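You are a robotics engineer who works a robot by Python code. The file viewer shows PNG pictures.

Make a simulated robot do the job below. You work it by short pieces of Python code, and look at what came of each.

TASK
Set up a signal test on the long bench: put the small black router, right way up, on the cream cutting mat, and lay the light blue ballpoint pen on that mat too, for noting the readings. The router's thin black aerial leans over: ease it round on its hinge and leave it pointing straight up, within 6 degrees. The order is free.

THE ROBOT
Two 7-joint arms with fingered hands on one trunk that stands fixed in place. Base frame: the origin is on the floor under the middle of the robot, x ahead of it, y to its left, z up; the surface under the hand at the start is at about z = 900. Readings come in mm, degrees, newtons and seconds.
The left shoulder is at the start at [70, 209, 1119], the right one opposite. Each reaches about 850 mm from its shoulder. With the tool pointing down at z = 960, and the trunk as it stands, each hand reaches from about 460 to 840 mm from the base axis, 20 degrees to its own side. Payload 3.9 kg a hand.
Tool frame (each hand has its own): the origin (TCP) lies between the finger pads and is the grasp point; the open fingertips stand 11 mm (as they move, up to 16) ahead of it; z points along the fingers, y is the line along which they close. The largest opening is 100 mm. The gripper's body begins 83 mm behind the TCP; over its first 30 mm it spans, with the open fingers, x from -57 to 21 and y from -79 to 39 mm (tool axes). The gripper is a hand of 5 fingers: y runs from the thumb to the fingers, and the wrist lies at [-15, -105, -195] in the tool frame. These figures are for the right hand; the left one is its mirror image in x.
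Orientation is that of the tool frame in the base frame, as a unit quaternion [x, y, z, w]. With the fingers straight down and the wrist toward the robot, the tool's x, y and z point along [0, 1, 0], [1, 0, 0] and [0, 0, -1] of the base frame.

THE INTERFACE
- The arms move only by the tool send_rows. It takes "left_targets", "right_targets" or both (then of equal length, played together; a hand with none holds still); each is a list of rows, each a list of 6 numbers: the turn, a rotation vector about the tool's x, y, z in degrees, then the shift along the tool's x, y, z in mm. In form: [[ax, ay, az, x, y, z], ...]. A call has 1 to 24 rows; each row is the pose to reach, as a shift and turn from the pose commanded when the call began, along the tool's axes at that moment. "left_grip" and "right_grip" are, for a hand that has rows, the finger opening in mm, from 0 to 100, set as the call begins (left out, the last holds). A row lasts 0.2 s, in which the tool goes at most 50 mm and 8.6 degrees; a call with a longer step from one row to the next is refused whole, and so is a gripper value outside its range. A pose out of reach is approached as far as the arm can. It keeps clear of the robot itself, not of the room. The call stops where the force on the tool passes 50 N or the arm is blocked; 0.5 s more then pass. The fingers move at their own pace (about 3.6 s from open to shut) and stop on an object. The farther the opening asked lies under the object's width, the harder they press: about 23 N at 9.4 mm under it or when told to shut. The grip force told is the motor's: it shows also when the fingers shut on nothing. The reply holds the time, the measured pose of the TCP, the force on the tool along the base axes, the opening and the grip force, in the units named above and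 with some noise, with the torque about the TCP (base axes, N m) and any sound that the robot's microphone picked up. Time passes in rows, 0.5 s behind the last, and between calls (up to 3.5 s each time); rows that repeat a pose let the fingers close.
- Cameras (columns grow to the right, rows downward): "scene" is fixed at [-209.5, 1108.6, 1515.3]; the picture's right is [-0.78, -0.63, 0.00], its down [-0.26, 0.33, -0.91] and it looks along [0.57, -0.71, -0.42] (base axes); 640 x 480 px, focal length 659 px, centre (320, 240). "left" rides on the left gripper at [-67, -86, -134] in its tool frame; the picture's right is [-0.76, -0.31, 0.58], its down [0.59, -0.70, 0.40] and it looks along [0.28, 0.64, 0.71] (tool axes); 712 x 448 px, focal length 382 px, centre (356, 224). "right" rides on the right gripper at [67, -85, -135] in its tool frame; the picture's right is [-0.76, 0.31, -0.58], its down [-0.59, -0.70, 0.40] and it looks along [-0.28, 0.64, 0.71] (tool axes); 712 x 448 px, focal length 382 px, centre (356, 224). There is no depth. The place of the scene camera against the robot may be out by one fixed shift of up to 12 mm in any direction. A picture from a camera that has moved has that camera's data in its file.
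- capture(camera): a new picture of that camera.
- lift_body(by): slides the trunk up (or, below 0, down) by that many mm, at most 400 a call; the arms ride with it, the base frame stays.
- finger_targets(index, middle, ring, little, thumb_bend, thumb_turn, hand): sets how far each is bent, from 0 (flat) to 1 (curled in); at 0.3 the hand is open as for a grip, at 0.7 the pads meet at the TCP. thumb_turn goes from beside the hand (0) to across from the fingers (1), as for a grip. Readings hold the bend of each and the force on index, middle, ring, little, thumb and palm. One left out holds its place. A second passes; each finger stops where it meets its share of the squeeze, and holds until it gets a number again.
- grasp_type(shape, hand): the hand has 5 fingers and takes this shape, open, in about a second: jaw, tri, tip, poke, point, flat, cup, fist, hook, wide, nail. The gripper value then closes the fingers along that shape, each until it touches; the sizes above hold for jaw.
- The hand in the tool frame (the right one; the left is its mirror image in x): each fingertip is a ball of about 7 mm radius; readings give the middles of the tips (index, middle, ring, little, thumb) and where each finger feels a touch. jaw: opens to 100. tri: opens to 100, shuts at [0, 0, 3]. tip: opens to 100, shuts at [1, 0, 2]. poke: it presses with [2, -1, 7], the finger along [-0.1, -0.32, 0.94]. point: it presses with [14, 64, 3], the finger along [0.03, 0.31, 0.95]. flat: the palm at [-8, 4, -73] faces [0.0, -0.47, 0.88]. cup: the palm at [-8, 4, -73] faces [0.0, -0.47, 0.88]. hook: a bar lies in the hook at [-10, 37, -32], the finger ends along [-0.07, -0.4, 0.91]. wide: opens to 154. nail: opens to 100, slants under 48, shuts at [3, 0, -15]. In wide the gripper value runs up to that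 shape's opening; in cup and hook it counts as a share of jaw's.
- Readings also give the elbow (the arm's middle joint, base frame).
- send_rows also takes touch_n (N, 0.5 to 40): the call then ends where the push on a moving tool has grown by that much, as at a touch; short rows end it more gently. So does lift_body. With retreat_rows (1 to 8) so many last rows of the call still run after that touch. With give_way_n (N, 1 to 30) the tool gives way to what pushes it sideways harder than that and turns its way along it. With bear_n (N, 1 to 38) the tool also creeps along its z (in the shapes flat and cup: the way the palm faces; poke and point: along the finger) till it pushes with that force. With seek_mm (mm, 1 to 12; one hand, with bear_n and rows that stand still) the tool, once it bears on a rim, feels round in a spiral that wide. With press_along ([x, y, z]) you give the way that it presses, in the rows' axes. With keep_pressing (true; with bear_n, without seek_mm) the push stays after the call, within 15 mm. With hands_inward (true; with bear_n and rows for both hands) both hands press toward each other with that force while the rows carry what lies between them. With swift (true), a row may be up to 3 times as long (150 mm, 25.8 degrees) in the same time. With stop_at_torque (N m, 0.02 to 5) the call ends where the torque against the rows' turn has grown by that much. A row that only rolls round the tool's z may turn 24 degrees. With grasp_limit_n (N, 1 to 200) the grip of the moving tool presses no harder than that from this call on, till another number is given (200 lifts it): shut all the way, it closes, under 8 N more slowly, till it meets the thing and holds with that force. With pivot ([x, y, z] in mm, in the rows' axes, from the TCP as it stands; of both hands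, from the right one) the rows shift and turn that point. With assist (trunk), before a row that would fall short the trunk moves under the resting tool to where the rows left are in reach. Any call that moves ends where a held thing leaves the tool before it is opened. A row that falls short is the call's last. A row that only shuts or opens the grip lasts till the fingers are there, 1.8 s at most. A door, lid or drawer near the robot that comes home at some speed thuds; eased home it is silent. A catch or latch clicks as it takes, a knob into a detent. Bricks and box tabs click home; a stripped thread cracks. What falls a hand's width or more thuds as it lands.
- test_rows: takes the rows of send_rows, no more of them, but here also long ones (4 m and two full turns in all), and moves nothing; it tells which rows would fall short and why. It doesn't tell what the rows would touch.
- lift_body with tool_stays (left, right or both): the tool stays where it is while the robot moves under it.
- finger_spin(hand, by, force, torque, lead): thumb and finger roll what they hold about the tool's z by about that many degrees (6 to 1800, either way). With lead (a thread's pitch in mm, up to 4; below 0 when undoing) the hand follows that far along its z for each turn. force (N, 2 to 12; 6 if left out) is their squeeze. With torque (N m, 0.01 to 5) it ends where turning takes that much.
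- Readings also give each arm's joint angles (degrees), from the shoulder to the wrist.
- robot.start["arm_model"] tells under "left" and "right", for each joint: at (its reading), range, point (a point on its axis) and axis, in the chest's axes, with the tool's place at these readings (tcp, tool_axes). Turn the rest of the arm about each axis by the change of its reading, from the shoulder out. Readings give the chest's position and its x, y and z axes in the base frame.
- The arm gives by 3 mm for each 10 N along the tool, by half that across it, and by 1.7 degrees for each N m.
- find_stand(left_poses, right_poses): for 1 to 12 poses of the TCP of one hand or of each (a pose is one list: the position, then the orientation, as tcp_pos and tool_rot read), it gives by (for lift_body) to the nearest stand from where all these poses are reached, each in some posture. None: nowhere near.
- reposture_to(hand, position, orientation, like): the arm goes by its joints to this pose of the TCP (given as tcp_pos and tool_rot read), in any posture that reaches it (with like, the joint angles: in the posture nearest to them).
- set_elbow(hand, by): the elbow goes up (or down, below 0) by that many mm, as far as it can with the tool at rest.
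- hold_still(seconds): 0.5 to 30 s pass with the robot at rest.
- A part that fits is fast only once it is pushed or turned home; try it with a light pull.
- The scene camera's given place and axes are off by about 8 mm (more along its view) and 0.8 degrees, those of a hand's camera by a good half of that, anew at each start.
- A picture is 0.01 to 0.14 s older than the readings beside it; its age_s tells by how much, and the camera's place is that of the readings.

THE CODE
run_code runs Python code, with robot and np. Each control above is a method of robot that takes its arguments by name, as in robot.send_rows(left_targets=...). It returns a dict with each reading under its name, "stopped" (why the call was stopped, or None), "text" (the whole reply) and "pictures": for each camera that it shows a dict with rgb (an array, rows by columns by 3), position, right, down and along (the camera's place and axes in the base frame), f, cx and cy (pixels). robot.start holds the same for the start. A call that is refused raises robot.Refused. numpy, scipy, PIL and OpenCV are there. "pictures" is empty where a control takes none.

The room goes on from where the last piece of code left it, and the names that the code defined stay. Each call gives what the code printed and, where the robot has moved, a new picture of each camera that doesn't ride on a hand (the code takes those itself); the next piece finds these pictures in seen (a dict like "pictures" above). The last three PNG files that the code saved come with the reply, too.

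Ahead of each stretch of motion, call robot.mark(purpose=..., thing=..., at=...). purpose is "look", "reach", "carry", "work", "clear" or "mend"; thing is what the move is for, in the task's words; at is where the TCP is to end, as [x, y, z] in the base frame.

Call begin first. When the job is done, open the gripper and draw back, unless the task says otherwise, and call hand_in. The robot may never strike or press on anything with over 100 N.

Request:
begin()

```text
The code runs in /workdir/runs/start0.
t: 0.0
left_tcp_pos: [426.4, 349.5, 1204.4]
left_tool_rot: [0.562, 0.827, 0.0, 0.0]
left_wrist_force: [0.1, -0.1, 0.5]
left_torque: [-0.02, 0.0, 0.02]
left_finger_gap: 99.7
left_grip_force: 0.0
left_shape: jaw
left_bend: [0.3, 0.3, 0.3, 0.3, 0.3, 0.98]
left_finger forces: [0.0, 0.1, 0.0, 0.0, 0.0, 0.0]
left_fingertips: [[-6.5, 54.8, -0.4], [11.2, 56.9, 3.4], [28.7, 58.2, 0.2], [43.0, 54.1, -20.5], [0.0, -58.4, 3.1]]
left_joint angles: [140.5, 79.8, 87.2, 113.5, -41.8, -136.9, 101.0]
left_elbow: [120.6, 485.9, 1179.8]
right_tcp_pos: [432.6, 0.8, 1169.7]
right_tool_rot: [0.561, 0.828, 0.0, 0.0]
right_wrist_force: [-0.6, 0.2, 0.3]
right_torque: [0.0, -0.01, 0.0]
right_finger_gap: 99.8
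right_grip_force: 0.0
right_shape: jaw
right_bend: [0.3, 0.3, 0.3, 0.3, 0.3, 0.98]
right_finger forces: [0.0, 0.0, 0.1, 0.0, 0.1, 0.0]
right_fingertips: [[5.7, 54.7, -0.2], [-11.6, 57.3, 4.0], [-28.5, 56.3, -0.3], [-43.0, 52.7, -21.5], [-0.1, -58.1, 3.1]]
right_joint angles: [147.1, 37.6, 74.6, 112.9, 85.9, 82.7, -150.5]
right_elbow: [209.1, -362.5, 1322.2]
trunk travel left (down, up): [-761.0, 79.0]
chest position: [0.3, 0.5, 1119.2]
chest axes: [[1.0, 0.0, 0.0], [0.0, 1.0, 0.0], [0.0, 0.0, 1.0]]
at 0 s; pictures: scene
```

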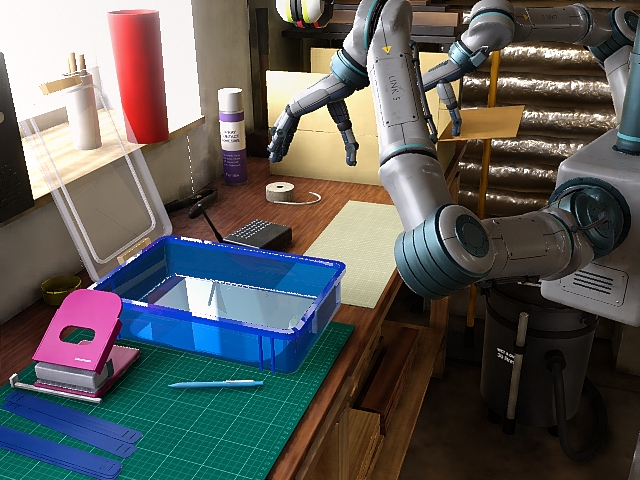

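```python
from PIL import Image
import json
print(robot.start.keys())
print(robot.start['arm_model'])
P={}
for c in ['scene','left','right']:
    r=robot.capture(camera=c)
    p=r['pictures'][c]; P[c]=p
    print(c,{k:v for k,v in p.items() if k!='rgb'})
    im=Image.fromarray(p['rgb']); im=im.resize((im.width*2,im.height*2),Image.LANCZOS); im.save(f'{c}0.png')
```

```text
dict_keys(['stopped', 'text', 't', 'left_tcp_pos', 'left_tool_rot', 'left_wrist_force', 'left_torque', 'left_finger_gap', 'left_grip_force', 'left_shape', 'left_bend', 'left_finger forces', 'left_fingertips', 'left_joint angles', 'left_elbow', 'right_tcp_pos', 'right_tool_rot', 'right_wrist_force', 'right_torque', 'right_finger_gap', 'right_grip_force', 'right_shape', 'right_bend', 'right_finger forces', 'right_fingertips', 'right_joint angles', 'right_elbow', 'trunk travel left (down, up)', 'chest position', 'chest axes', 'pictures', 'arm_model'])
{'left': {'at': [140.54, 79.79, 87.17, 113.5, -41.79, -136.93, 100.99], 'range': [[-66.0, 170.0], [-23.0, 147.0], [-147.0, 147.0], [2.0, 144.0], [-164.0, 164.0], [-164.0, 164.0], [-172.0, 172.0]], 'point': [[70.0, 139.5, 0.0], [70.0, 208.7, 0.0], [79.7, 293.8, 11.8], [122.1, 487.0, 61.0], [193.7, 451.9, 139.4], [322.6, 324.8, 279.7], [353.4, 337.0, 235.8]], 'axis': [[0.0, -1.0, 0.0], [-0.7721, 0.0, 0.6355], [-0.1127, -0.9842, -0.1369], [0.7403, 0.0088, -0.6723], [-0.5629, 0.5549, -0.6126], [-0.9716, -0.2082, -0.1123], [-0.5594, -0.2222, 0.7985]], 'slides': [False, False, False, False, False, False, False], 'tcp': [426.0, 349.7, 84.8], 'tool_axes': [[-0.369, 0.9294, 0.0001], [0.9294, 0.369, 0.0002], [0.0001, 0.0002, -1.0]]}, 'right': {'at': [147.05, 37.57, 74.58, 112.86, 85.92, 82.74, -150.55], 'range': [[-66.0, 170.0], [-23.0, 147.0], [-147.0, 147.0], [2.0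, 144.0], [-164.0, 164.0], [-164.0, 164.0], [-172.0, 172.0]], 'point': [[70.0, -139.5, 0.0], [70.0, -208.8, 0.0], [107.2, -261.5, 57.5], [210.3, -361.7, 202.0], [264.2, -268.2, 231.0], [340.4, -52.6, 245.4], [371.2, -40.4, 201.5]], 'axis': [[0.0, -1.0, 0.0], [0.8392, 0.0, -0.5439], [0.4311, -0.6097, 0.6652], [-0.7208, 0.2107, 0.6603], [0.3326, 0.941, 0.0628], [-0.3145, 0.6865, -0.6556], [0.5594, 0.2221, -0.7986]], 'slides': [False, False, False, False, False, False, False], 'tcp': [432.6, 0.1, 50.4], 'tool_axes': [[-0.369, 0.9294, 0.0001], [0.9294, 0.369, 0.0], [0.0, 0.0001, -1.0]]}}
scene {'position': array([-209.5, 1108.6, 1515.3]), 'right': array([-0.778 , -0.6283,  0.    ]), 'down': array([-0.2646,  0.3277, -0.907 ]), 'along': array([ 0.5699, -0.7056, -0.4212]), 'f': 659.4, 'cx': 320.0, 'cy': 240.0, 'age_s': 0.102}
left {'position': array([ 370.6,  254.5, 1337.8]), 'right': array([-0.0053, -0.8168, -0.577 ]), 'down': array([-0.8706,  0.2876, -0.3991]), 'along': array([ 0.4919,  0.5002, -0.7126]), 'f': 381.7, 'cx': 356.0, 'cy': 224.0, 'age_s': 0.1}
right {'position': array([ 328.6,   31.7, 1303. ]), 'right': array([ 0.5659, -0.5896,  0.5763]), 'down': array([-0.4358, -0.8073, -0.398 ]), 'along': array([ 0.6999, -0.0259, -0.7138]), 'f': 381.7, 'cx': 356.0, 'cy': 224.0, 'age_s': 0.105}
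at 0 s; pictures: scene0.png, left0.png, right0.png
```

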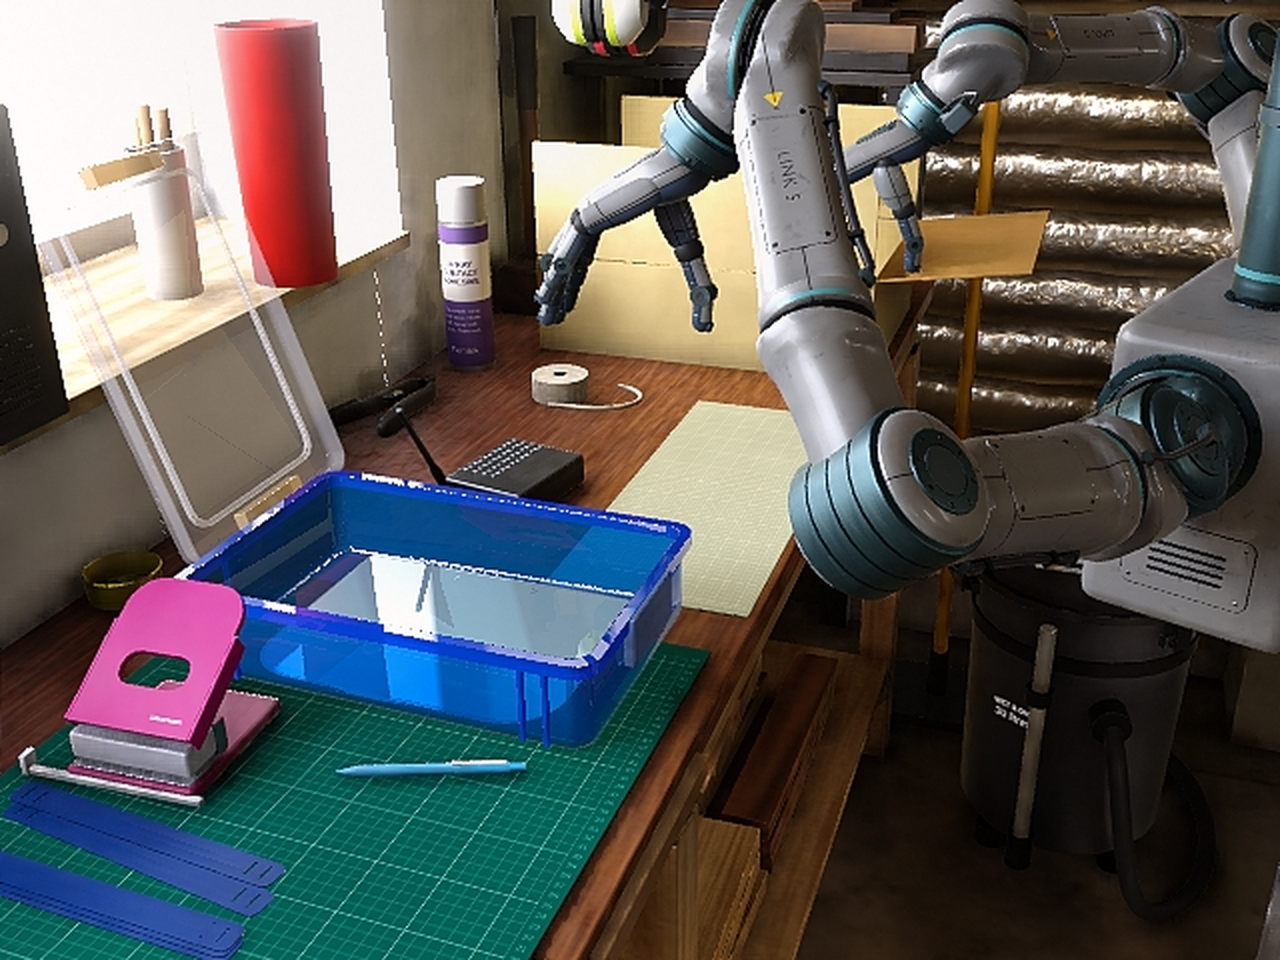

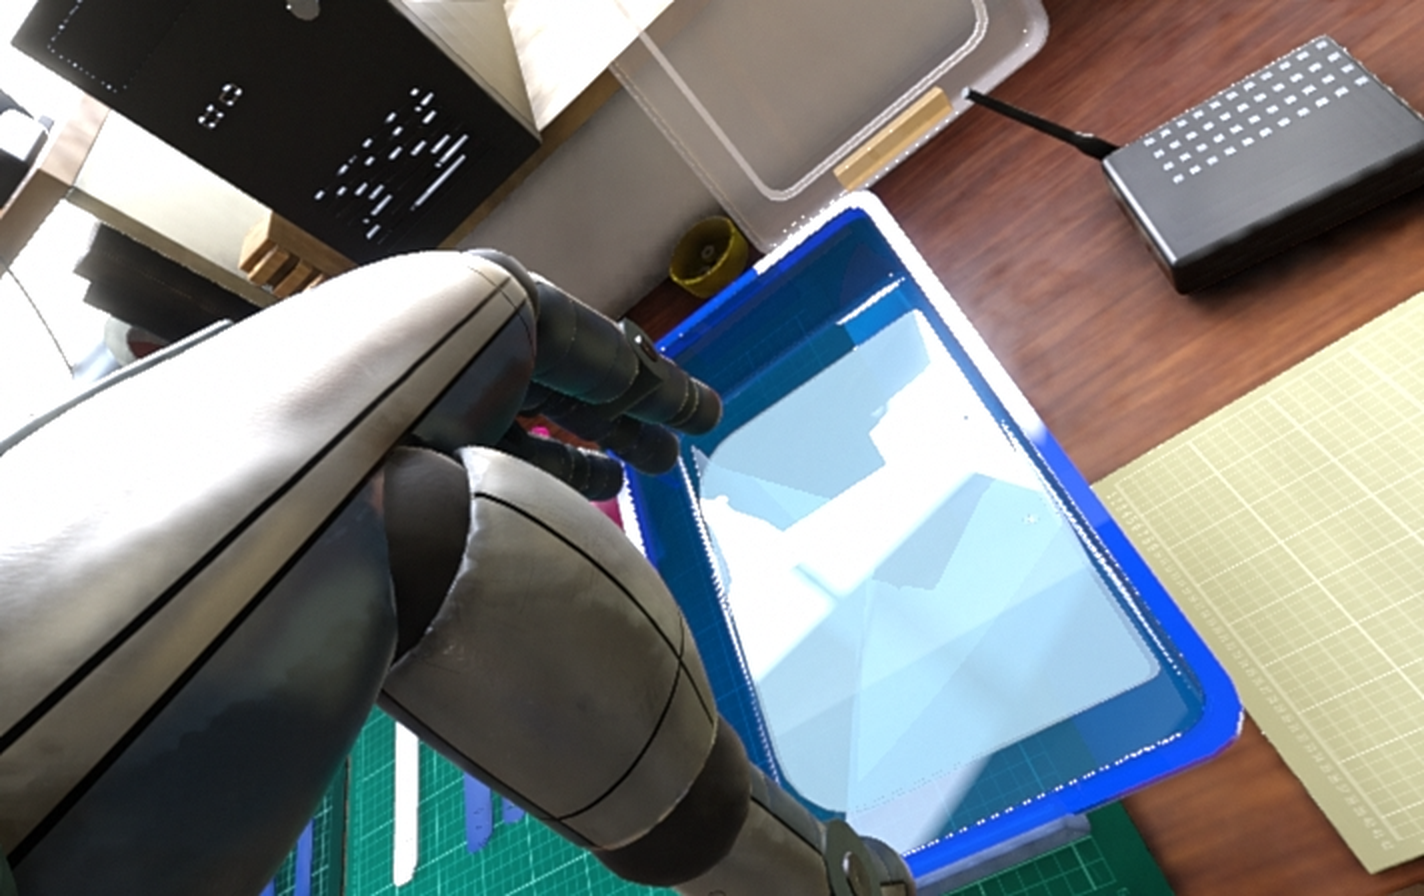

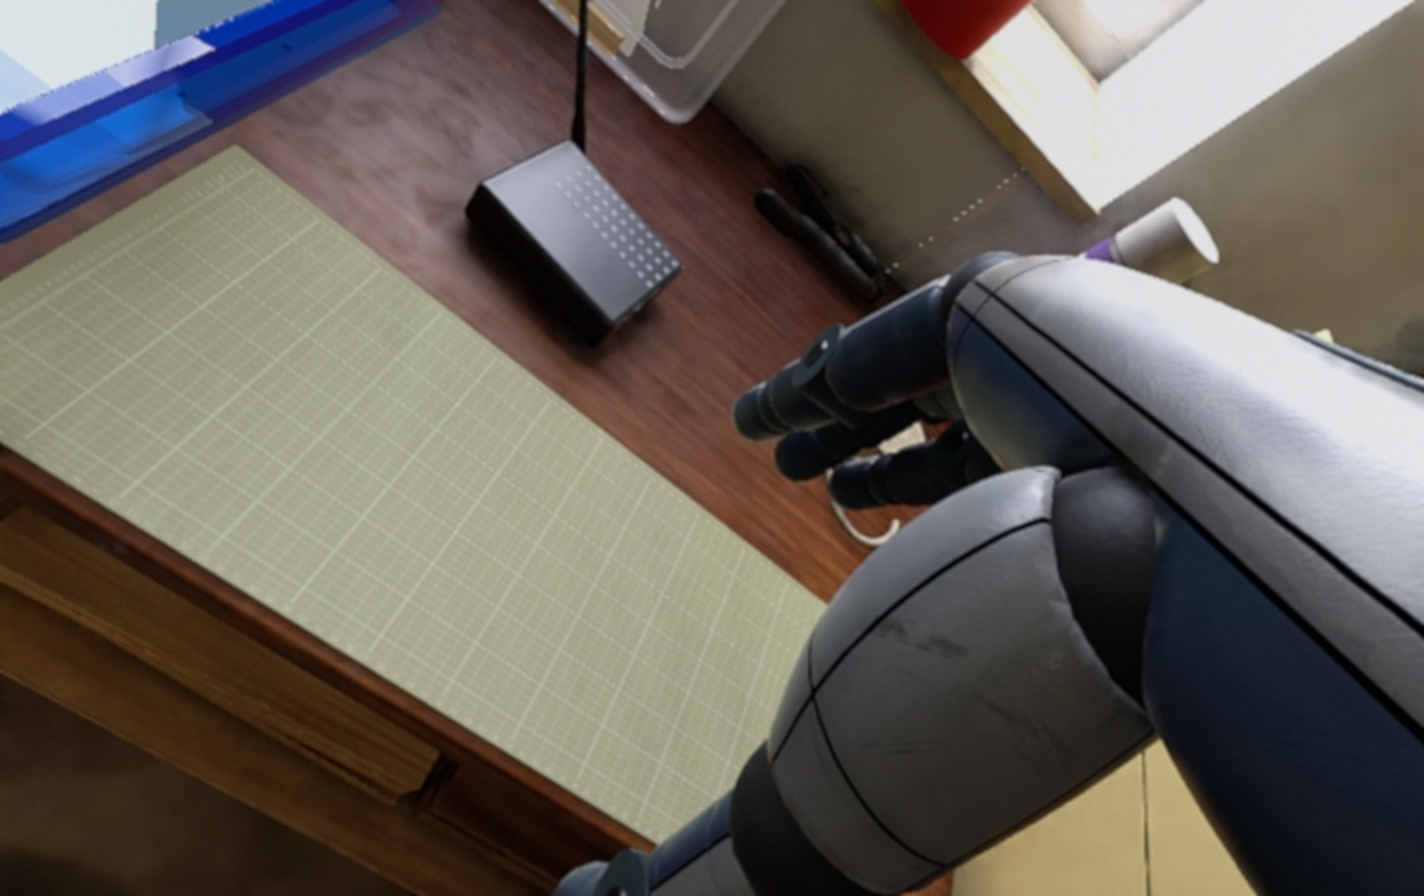

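```python
from PIL import ImageDraw
from scipy.spatial.transform import Rotation as Rot
np.set_printoptions(precision=2,suppress=True)
def ray(p,u,v):
    d=p['along']+p['right']*(u-p['cx'])/p['f']+p['down']*(v-p['cy'])/p['f']
    return np.array(p['position'],float),d/np.linalg.norm(d)
def onz(p,u,v,z):
    o,d=ray(p,u,v); return o+d*(z-o[2])/d[2]
def proj(p,X):
    q=np.array(X,float)-p['position']; w=q@p['along']
    return np.stack([p['cx']+p['f']*(q@p['right'])/w,p['cy']+p['f']*(q@p['down'])/w],-1)
def tri(obs):
    A=np.zeros((3,3));b=np.zeros(3)
    for p,u,v in obs:
        o,d=ray(p,u,v);M=np.eye(3)-np.outer(d,d);A+=M;b+=M@o
    X=np.linalg.solve(A,b)
    return X,[np.round(proj(p,X)-[u,v],1) for p,u,v in obs]
def crop(p,box,name,s=6,gam=1.0,step=10,pts=None):
    x0,y0,x1,y1=box
    a=(255*(p['rgb']/255.)**gam).astype(np.uint8)
    im=Image.fromarray(a).crop(box).resize(((x1-x0)*s,(y1-y0)*s),Image.BICUBIC)
    d=ImageDraw.Draw(im)
    for x in range((x0//step+1)*step,x1,step):
        d.line([((x-x0)*s,0),((x-x0)*s,6)],fill=(255,255,0)); d.text(((x-x0)*s-8,7),str(x),fill=(255,255,0))
    for y in range((y0//step+1)*step,y1,step):
        d.line([(0,(y-y0)*s),(6,(y-y0)*s)],fill=(255,255,0)); d.text((8,(y-y0)*s-5),str(y),fill=(255,255,0))
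    if pts is not None:
        for X in pts:
            u,v=proj(p,X);u=(u-x0)*s;v=(v-y0)*s
            d.ellipse([u-2,v-2,u+2,v+2],fill=(255,0,0))
    im.save(name)
crop(P['scene'],(175,185,305,265),'a.png',s=10,gam=0.6)
crop(P['left'],(470,0,712,160),'b.png',s=6,gam=0.6)
crop(P['right'],(215,0,365,185),'c.png',s=6,gam=0.6)
```

```text
at 0 s; pictures: a.png, b.png, c.png
```

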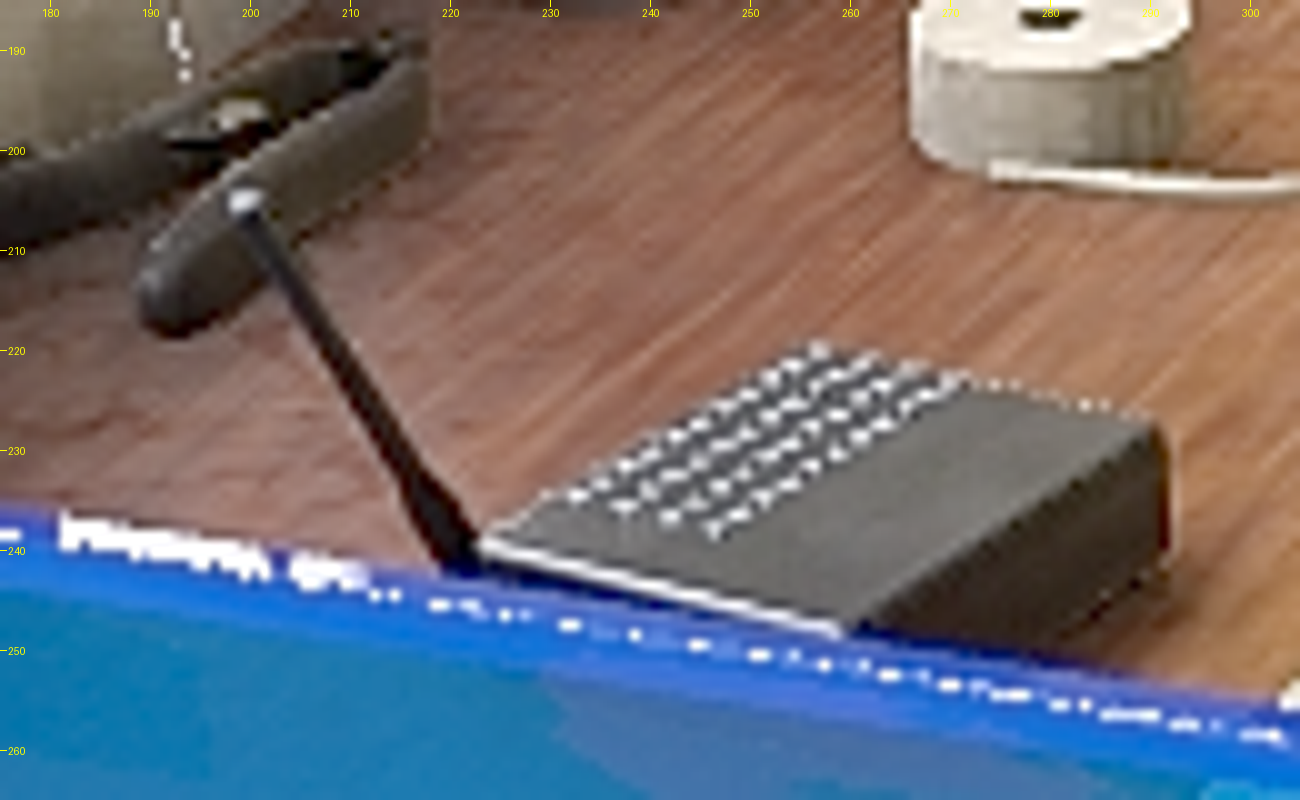

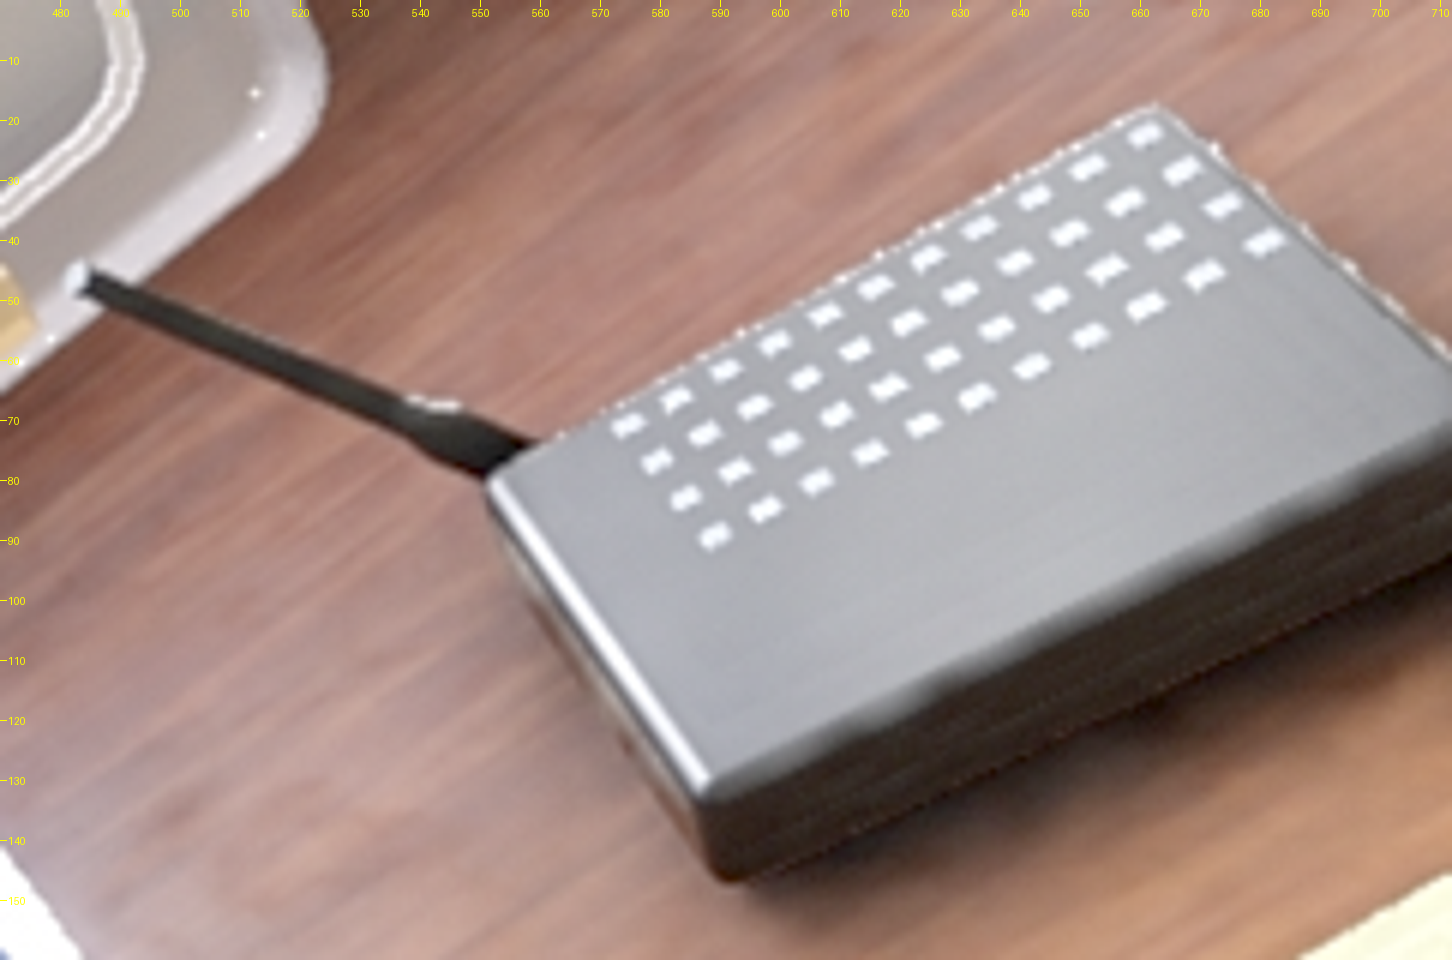

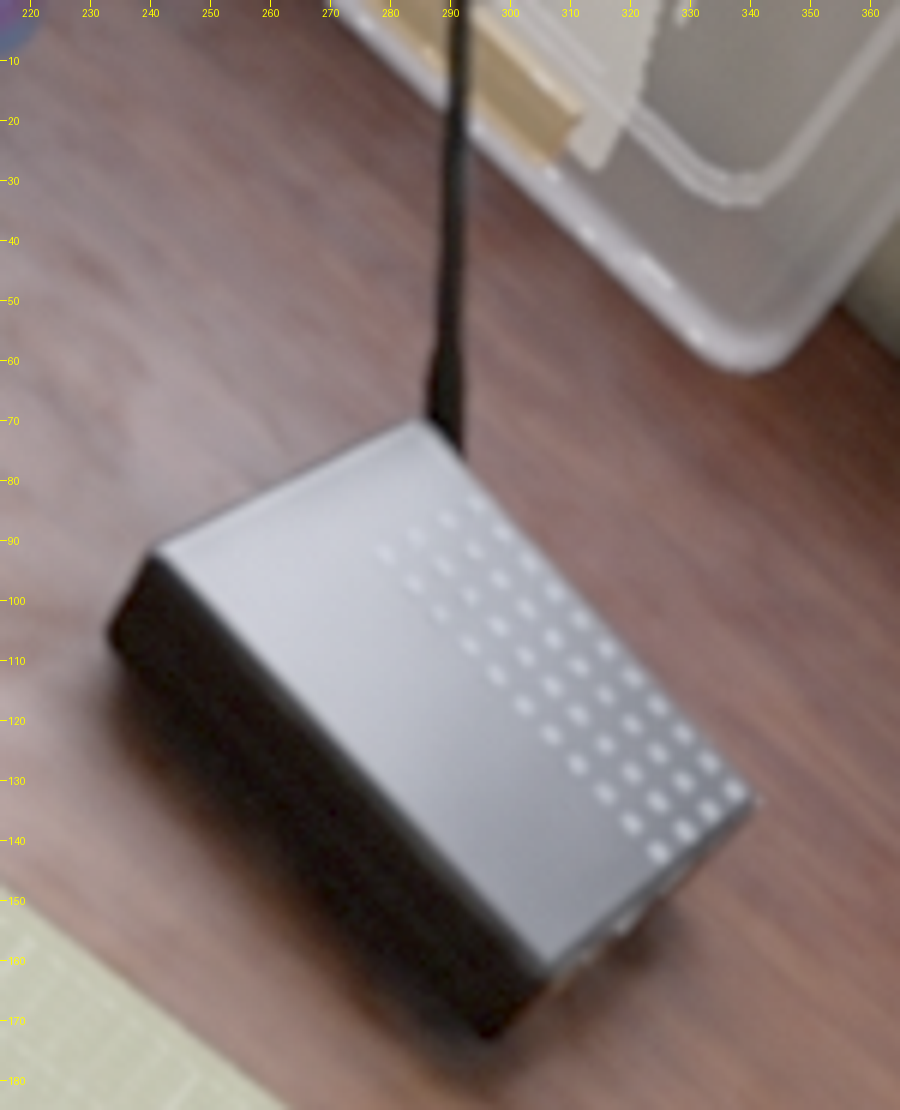

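```python
S,L,Rr=P['scene'],P['left'],P['right']
for nm,l,r,s in [('dFR',(660.7,22.3),(337.5,131.7),(257,220)),('d4R',(680.6,40.2),(324.7,142.2),(270,223.3)),('dFL',(574.5,70.8),(294.3,83.5),(233,234.3)),('d4L',(589.2,89.2),(279.2,92),(246.5,238)),
  ('cFL',(551.3,79.5),(285,69.5),(222.5,239)),('cNL',(587.5,133),(240,91.5),(259.5,248.5)),('bNL',(591,147),(232.7,106),None),('matFL',(545,243),(117.5,72),None)]:
    print(nm,tri([(L,*l),(Rr,*r)]), tri([(L,*l),(Rr,*r),(S,*s)]) if s else '')
print('tip',tri([(L,483,46.3),(S,199.3,205)]))
print('cNR',tri([(Rr,305.5,162.5),(S,290.5,227)]))
print('cFR',tri([(Rr,341,133.5),(L,662.5,17)]))
crop(S,(155,360,285,410),'a.png',s=10)
crop(S,(290,190,420,320),'b.png',s=8)
crop(L,(160,330,300,448),'c.png',s=8)
```

```text
dFR (array([739.83, 136.15, 962.29]), [array([0. , 0.5]), array([ 0.3, -0.1])]) (array([759.36, 136.44, 939.43]), [array([-7.2,  5.9]), array([-0.3,  5.1]), array([-0.7, -3.4])])
d4R (array([707.81, 130.67, 960.77]), [array([0. , 0.7]), array([ 0.5, -0.2])]) (array([725.21, 130.64, 938.38]), [array([-7.6,  6. ]), array([-0.1,  5.1]), array([-0.7, -3.3])])
dFL (array([724.  , 219.73, 964.44]), [array([0.1, 0.8]), array([ 0.6, -0.3])]) (array([745.12, 224.87, 939.39]), [array([-6.2,  5.4]), array([0.4, 5.8]), array([-0.7, -3.6])])
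d4L (array([691.46, 214.19, 963.64]), [array([0.1, 1.1]), array([ 0.8, -0.3])]) (array([710.7 , 219.01, 938.44]), [array([-6.7,  5.6]), array([0.6, 6. ]), array([-0.7, -3.6])])
cFL (array([726.92, 243.14, 963.46]), [array([0.1, 1. ]), array([ 0.7, -0.3])]) (array([750.56, 250.35, 936.07]), [array([-6.4,  5.4]), array([0.7, 6.2]), array([-0.6, -3.7])])
cNL (array([640.86, 229.97, 959.9 ]), [array([0.1, 1.4]), array([ 1.1, -0.4])]) (array([656.88, 235.59, 935.25]), [array([-6.8,  5.2]), array([1.3, 6.1]), array([-0.6, -3.3])])
bNL (array([642.29, 229.9 , 931.36]), [array([0.1, 1.4]), array([ 1.1, -0.4])]) 
matFL (array([542.17, 298.65, 935.47]), [array([0.5, 4.2]), array([ 4.4, -1. ])]) 
tip (array([ 764.31,  295.57, 1018.21]), [array([1.5, 2. ]), array([-0.9, -1.1])])
cNR (array([673.96, 122.13, 936.18]), [array([-2.3,  2.5]), array([-1.4, -1.5])])
cFR (array([746.8 , 132.36, 960.4 ]), [array([ 0.6, -0.3]), array([0., 1.])])
at 0 s; pictures: a.png, b.png, c.png
```

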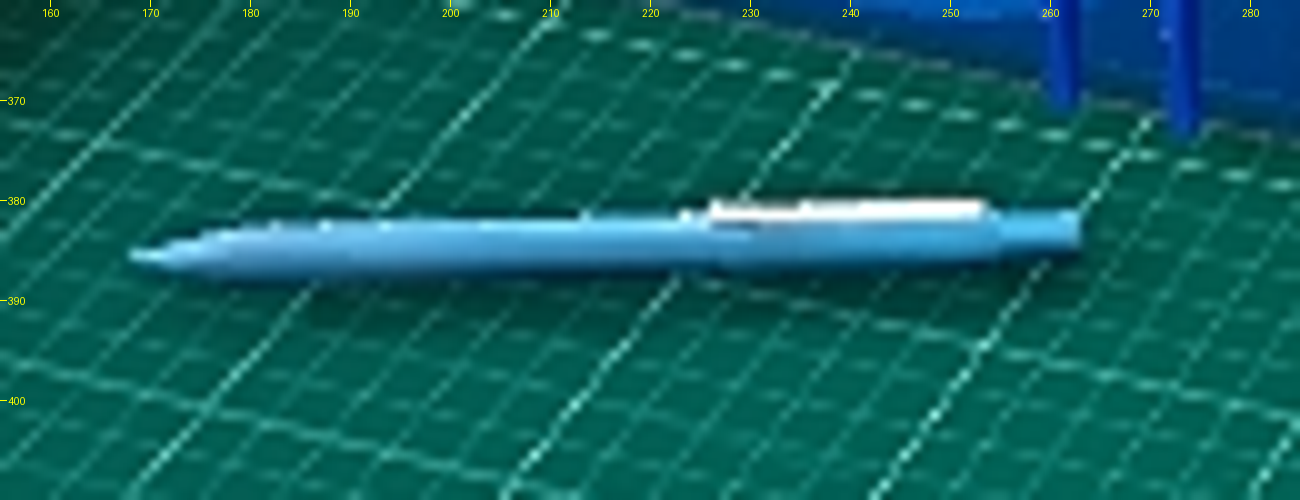

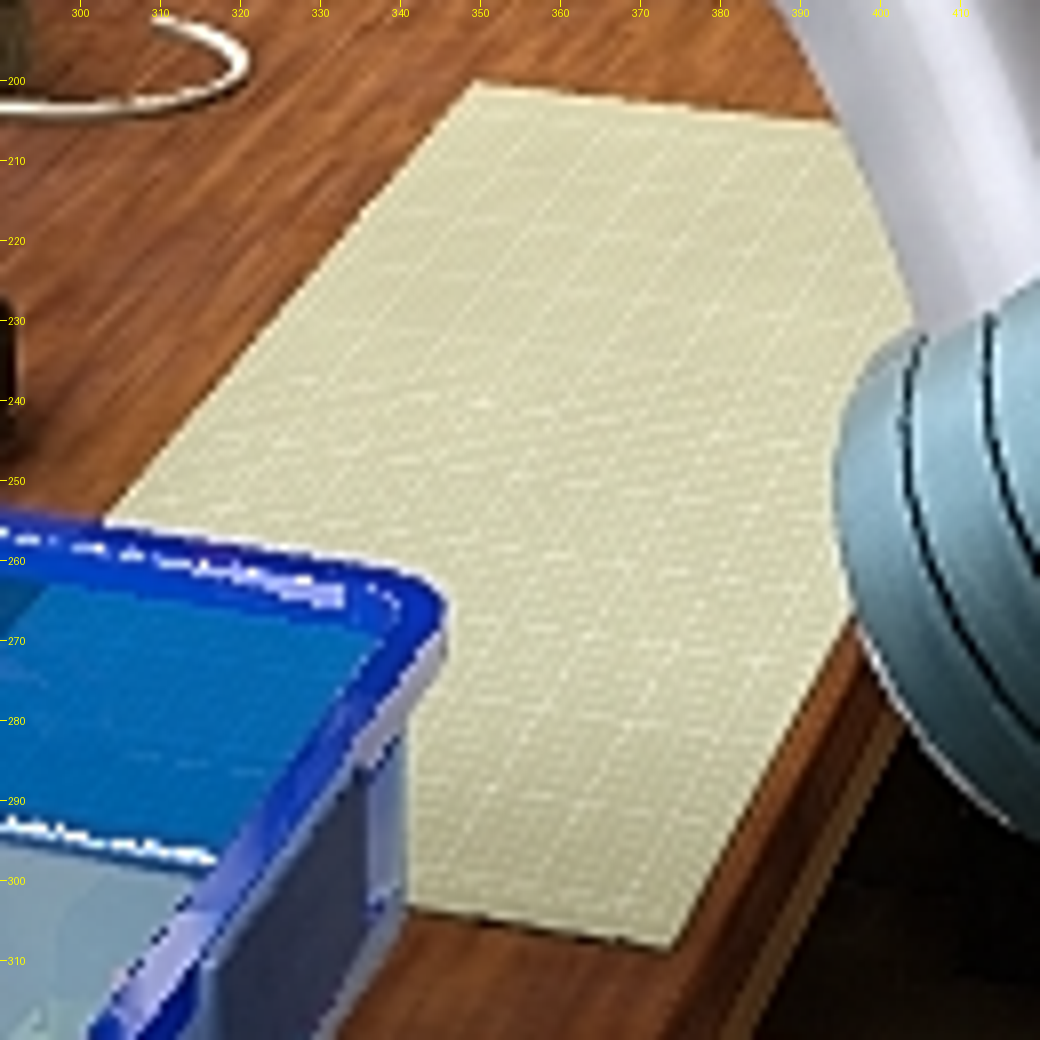

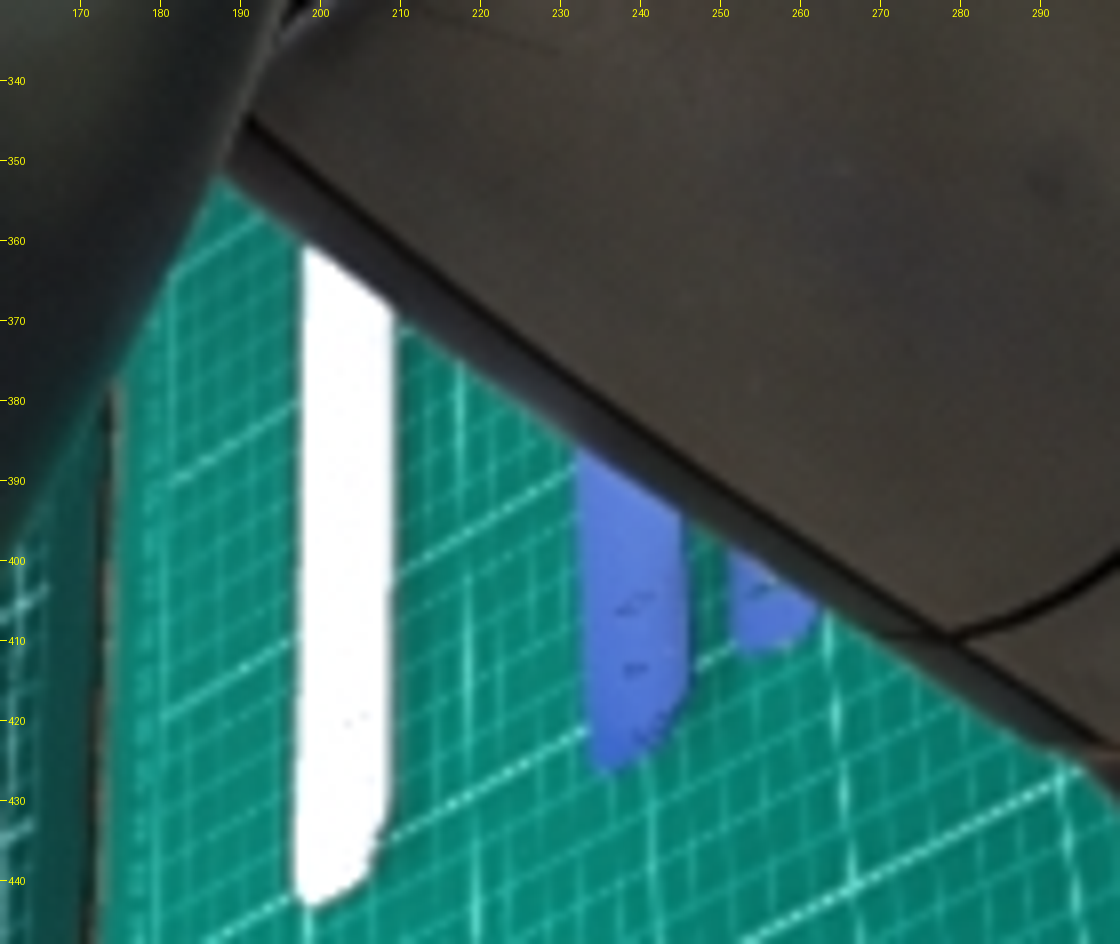

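```python
import cv2
def ortho(p,z,xr,yr,res=1.0,name=None,gam=1.0,grid=50):
    xs=np.arange(xr[1],xr[0],-res); ys=np.arange(yr[1],yr[0],-res)
    X,Y=np.meshgrid(xs,ys,indexing='ij')
    uv=proj(p,np.stack([X,Y,np.full_like(X,z)],-1)).astype(np.float32)-0.5
    a=cv2.remap(p['rgb'],uv[...,0],uv[...,1],cv2.INTER_CUBIC)
    a=(255*(a/255.)**gam).astype(np.uint8)
    im=Image.fromarray(a);d=ImageDraw.Draw(im)
    for x in range(int(xr[0]//grid+1)*grid,int(xr[1]),grid):
        r=(xr[1]-x)/res; d.line([(0,r),(8,r)],fill=(255,0,0)); d.text((10,r-5),str(x),fill=(255,0,0))
    for y in range(int(yr[0]//grid+1)*grid,int(yr[1]),grid):
        c=(yr[1]-y)/res; d.line([(c,0),(c,8)],fill=(255,0,0)); d.text((c-8,10),str(y),fill=(255,0,0))
    if name: im.save(name)
    return a
ortho(S,902,(280,900),(-250,850),0.8,'a.png')
ortho(L,902,(280,900),(-250,850),0.8,'b.png')
ortho(Rr,902,(280,900),(-250,850),0.8,'c.png');
```

```text
at 0 s; pictures: a.png, b.png, c.png
```

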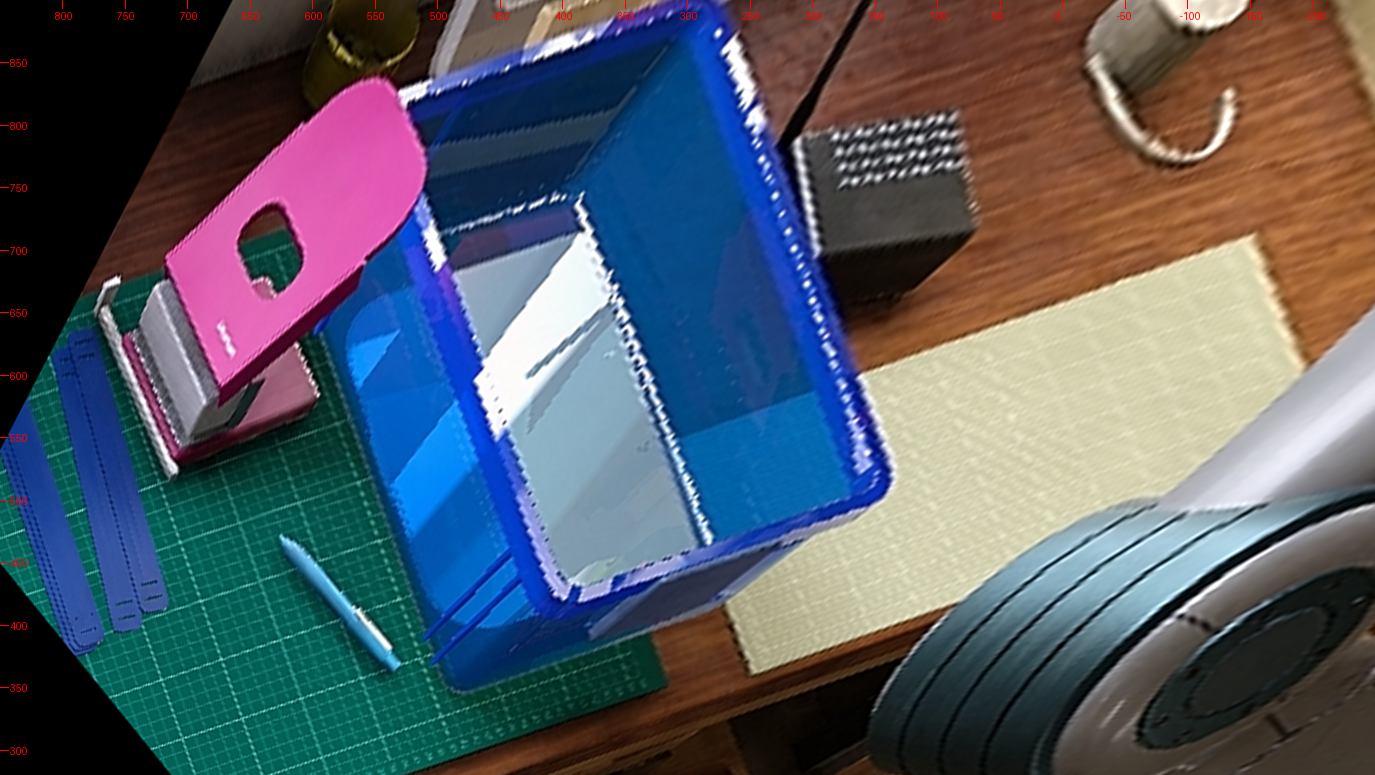

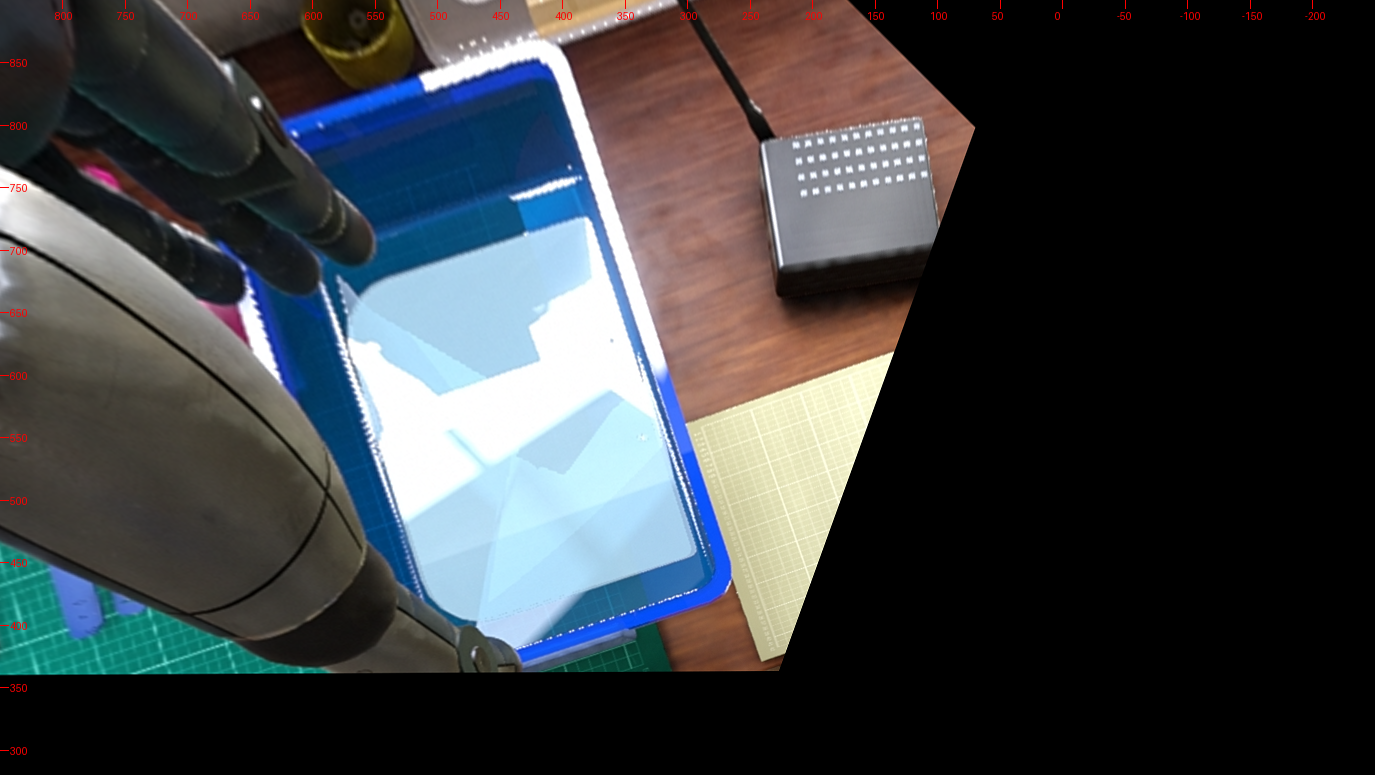

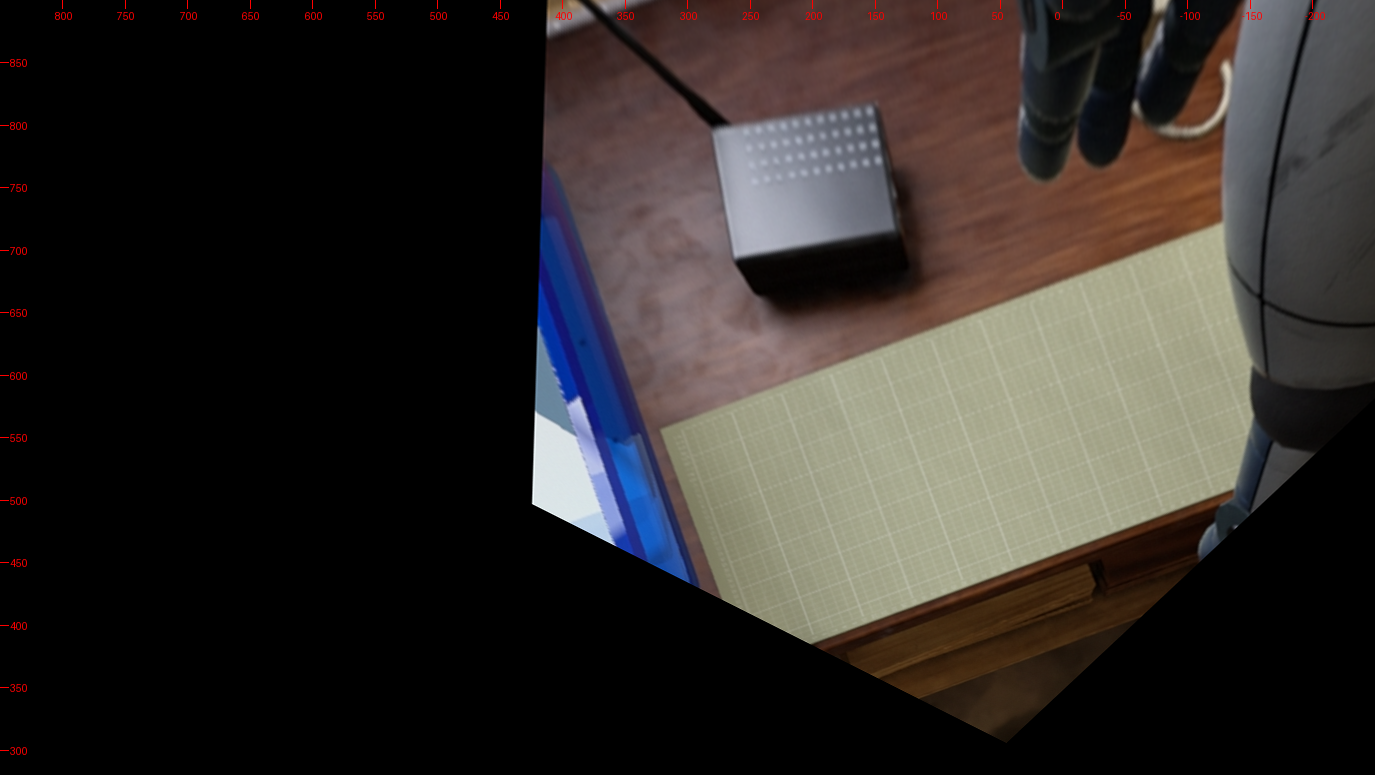

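```python
st=robot.start
def pose(r,h): return np.array(r[h+'_tcp_pos'],float),Rot.from_quat(r[h+'_tool_rot']).as_matrix()
def tips(r,h):
    p,R=pose(r,h); return p+np.array(r[h+'_fingertips'])@R.T
crop(S,(255,110,475,180),'a.png',s=7,gam=0.7,pts=list(tips(st,'left'))+list(tips(st,'right')))
crop(L,(260,150,380,270),'b.png',s=8,gam=0.6,pts=tips(st,'left'))
crop(Rr,(350,160,470,280),'c.png',s=8,gam=0.6,pts=tips(st,'right'))
print(proj(S,tips(st,'left')),proj(S,tips(st,'right')),proj(L,tips(st,'left')),proj(Rr,tips(st,'right')))
```

```text
[[277.16 148.95]
 [271.98 154.35]
 [267.05 155.56]
 [265.65 145.41]
 [344.68 158.82]] [[392.14 126.55]
 [392.5  126.31]
 [394.75 122.15]
 [398.41 110.23]
 [449.93 132.  ]] [[331.61 204.16]
 [311.32 223.8 ]
 [284.61 238.14]
 [239.31 244.79]
 [409.01 434.45]] [[380.26 206.49]
 [399.88 225.35]
 [426.53 241.38]
 [473.55 247.57]
 [300.95 437.64]]
at 0 s; pictures: a.png, b.png, c.png
```

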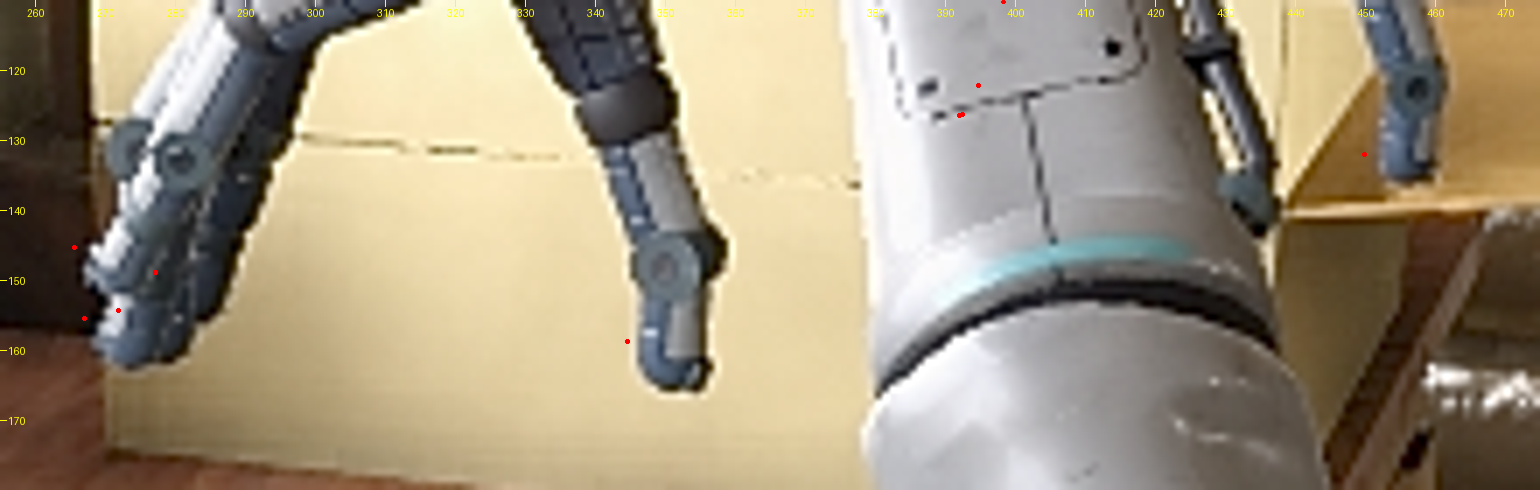

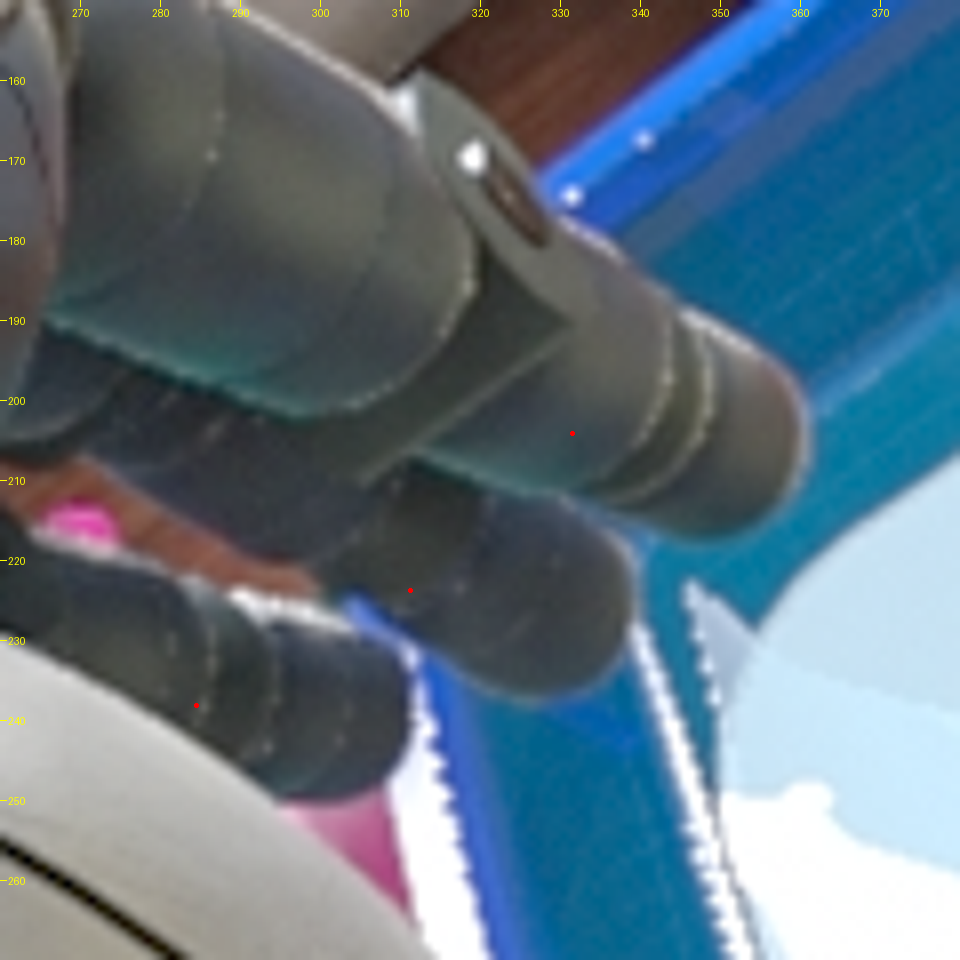

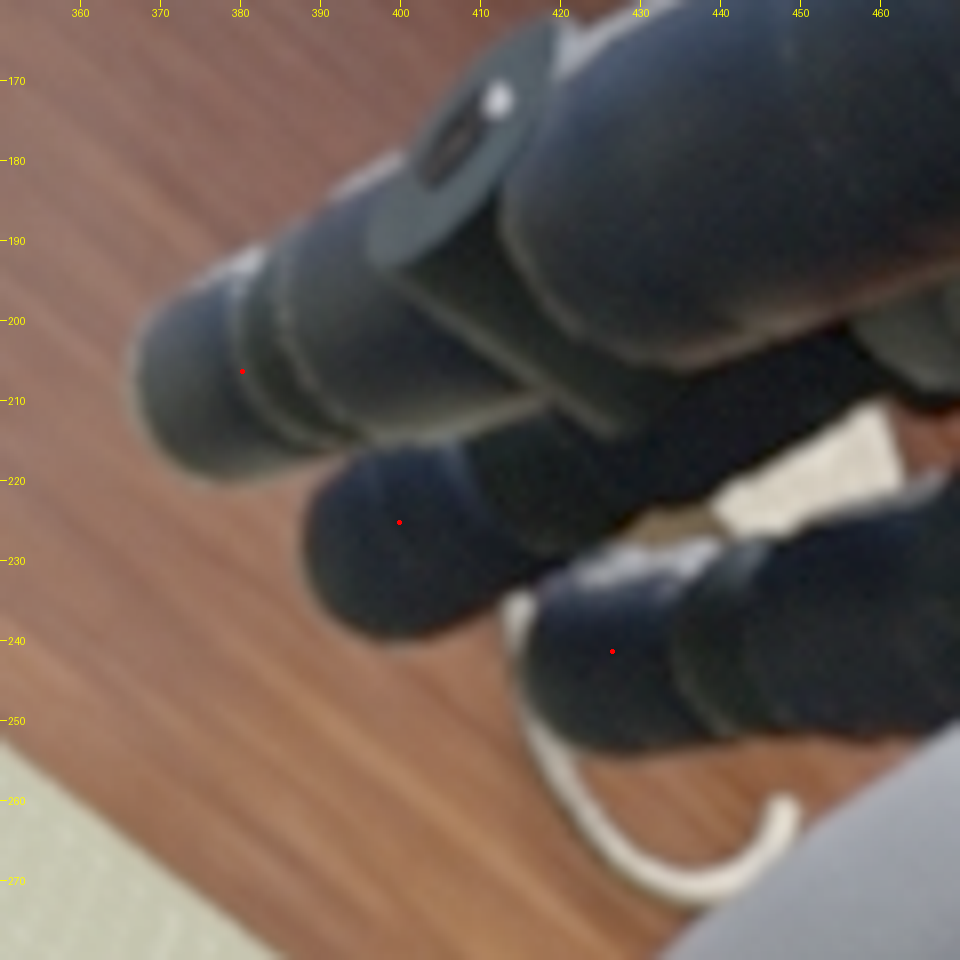

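```python
crop(L,(520,130,712,448),'a.png',s=4,gam=1.6)
crop(Rr,(0,50,430,448),'b.png',s=3,gam=1.0,step=20)
crop(S,(0,380,160,480),'c.png',s=8,gam=0.8)
```

```text
at 0 s; pictures: a.png, b.png, c.png
```

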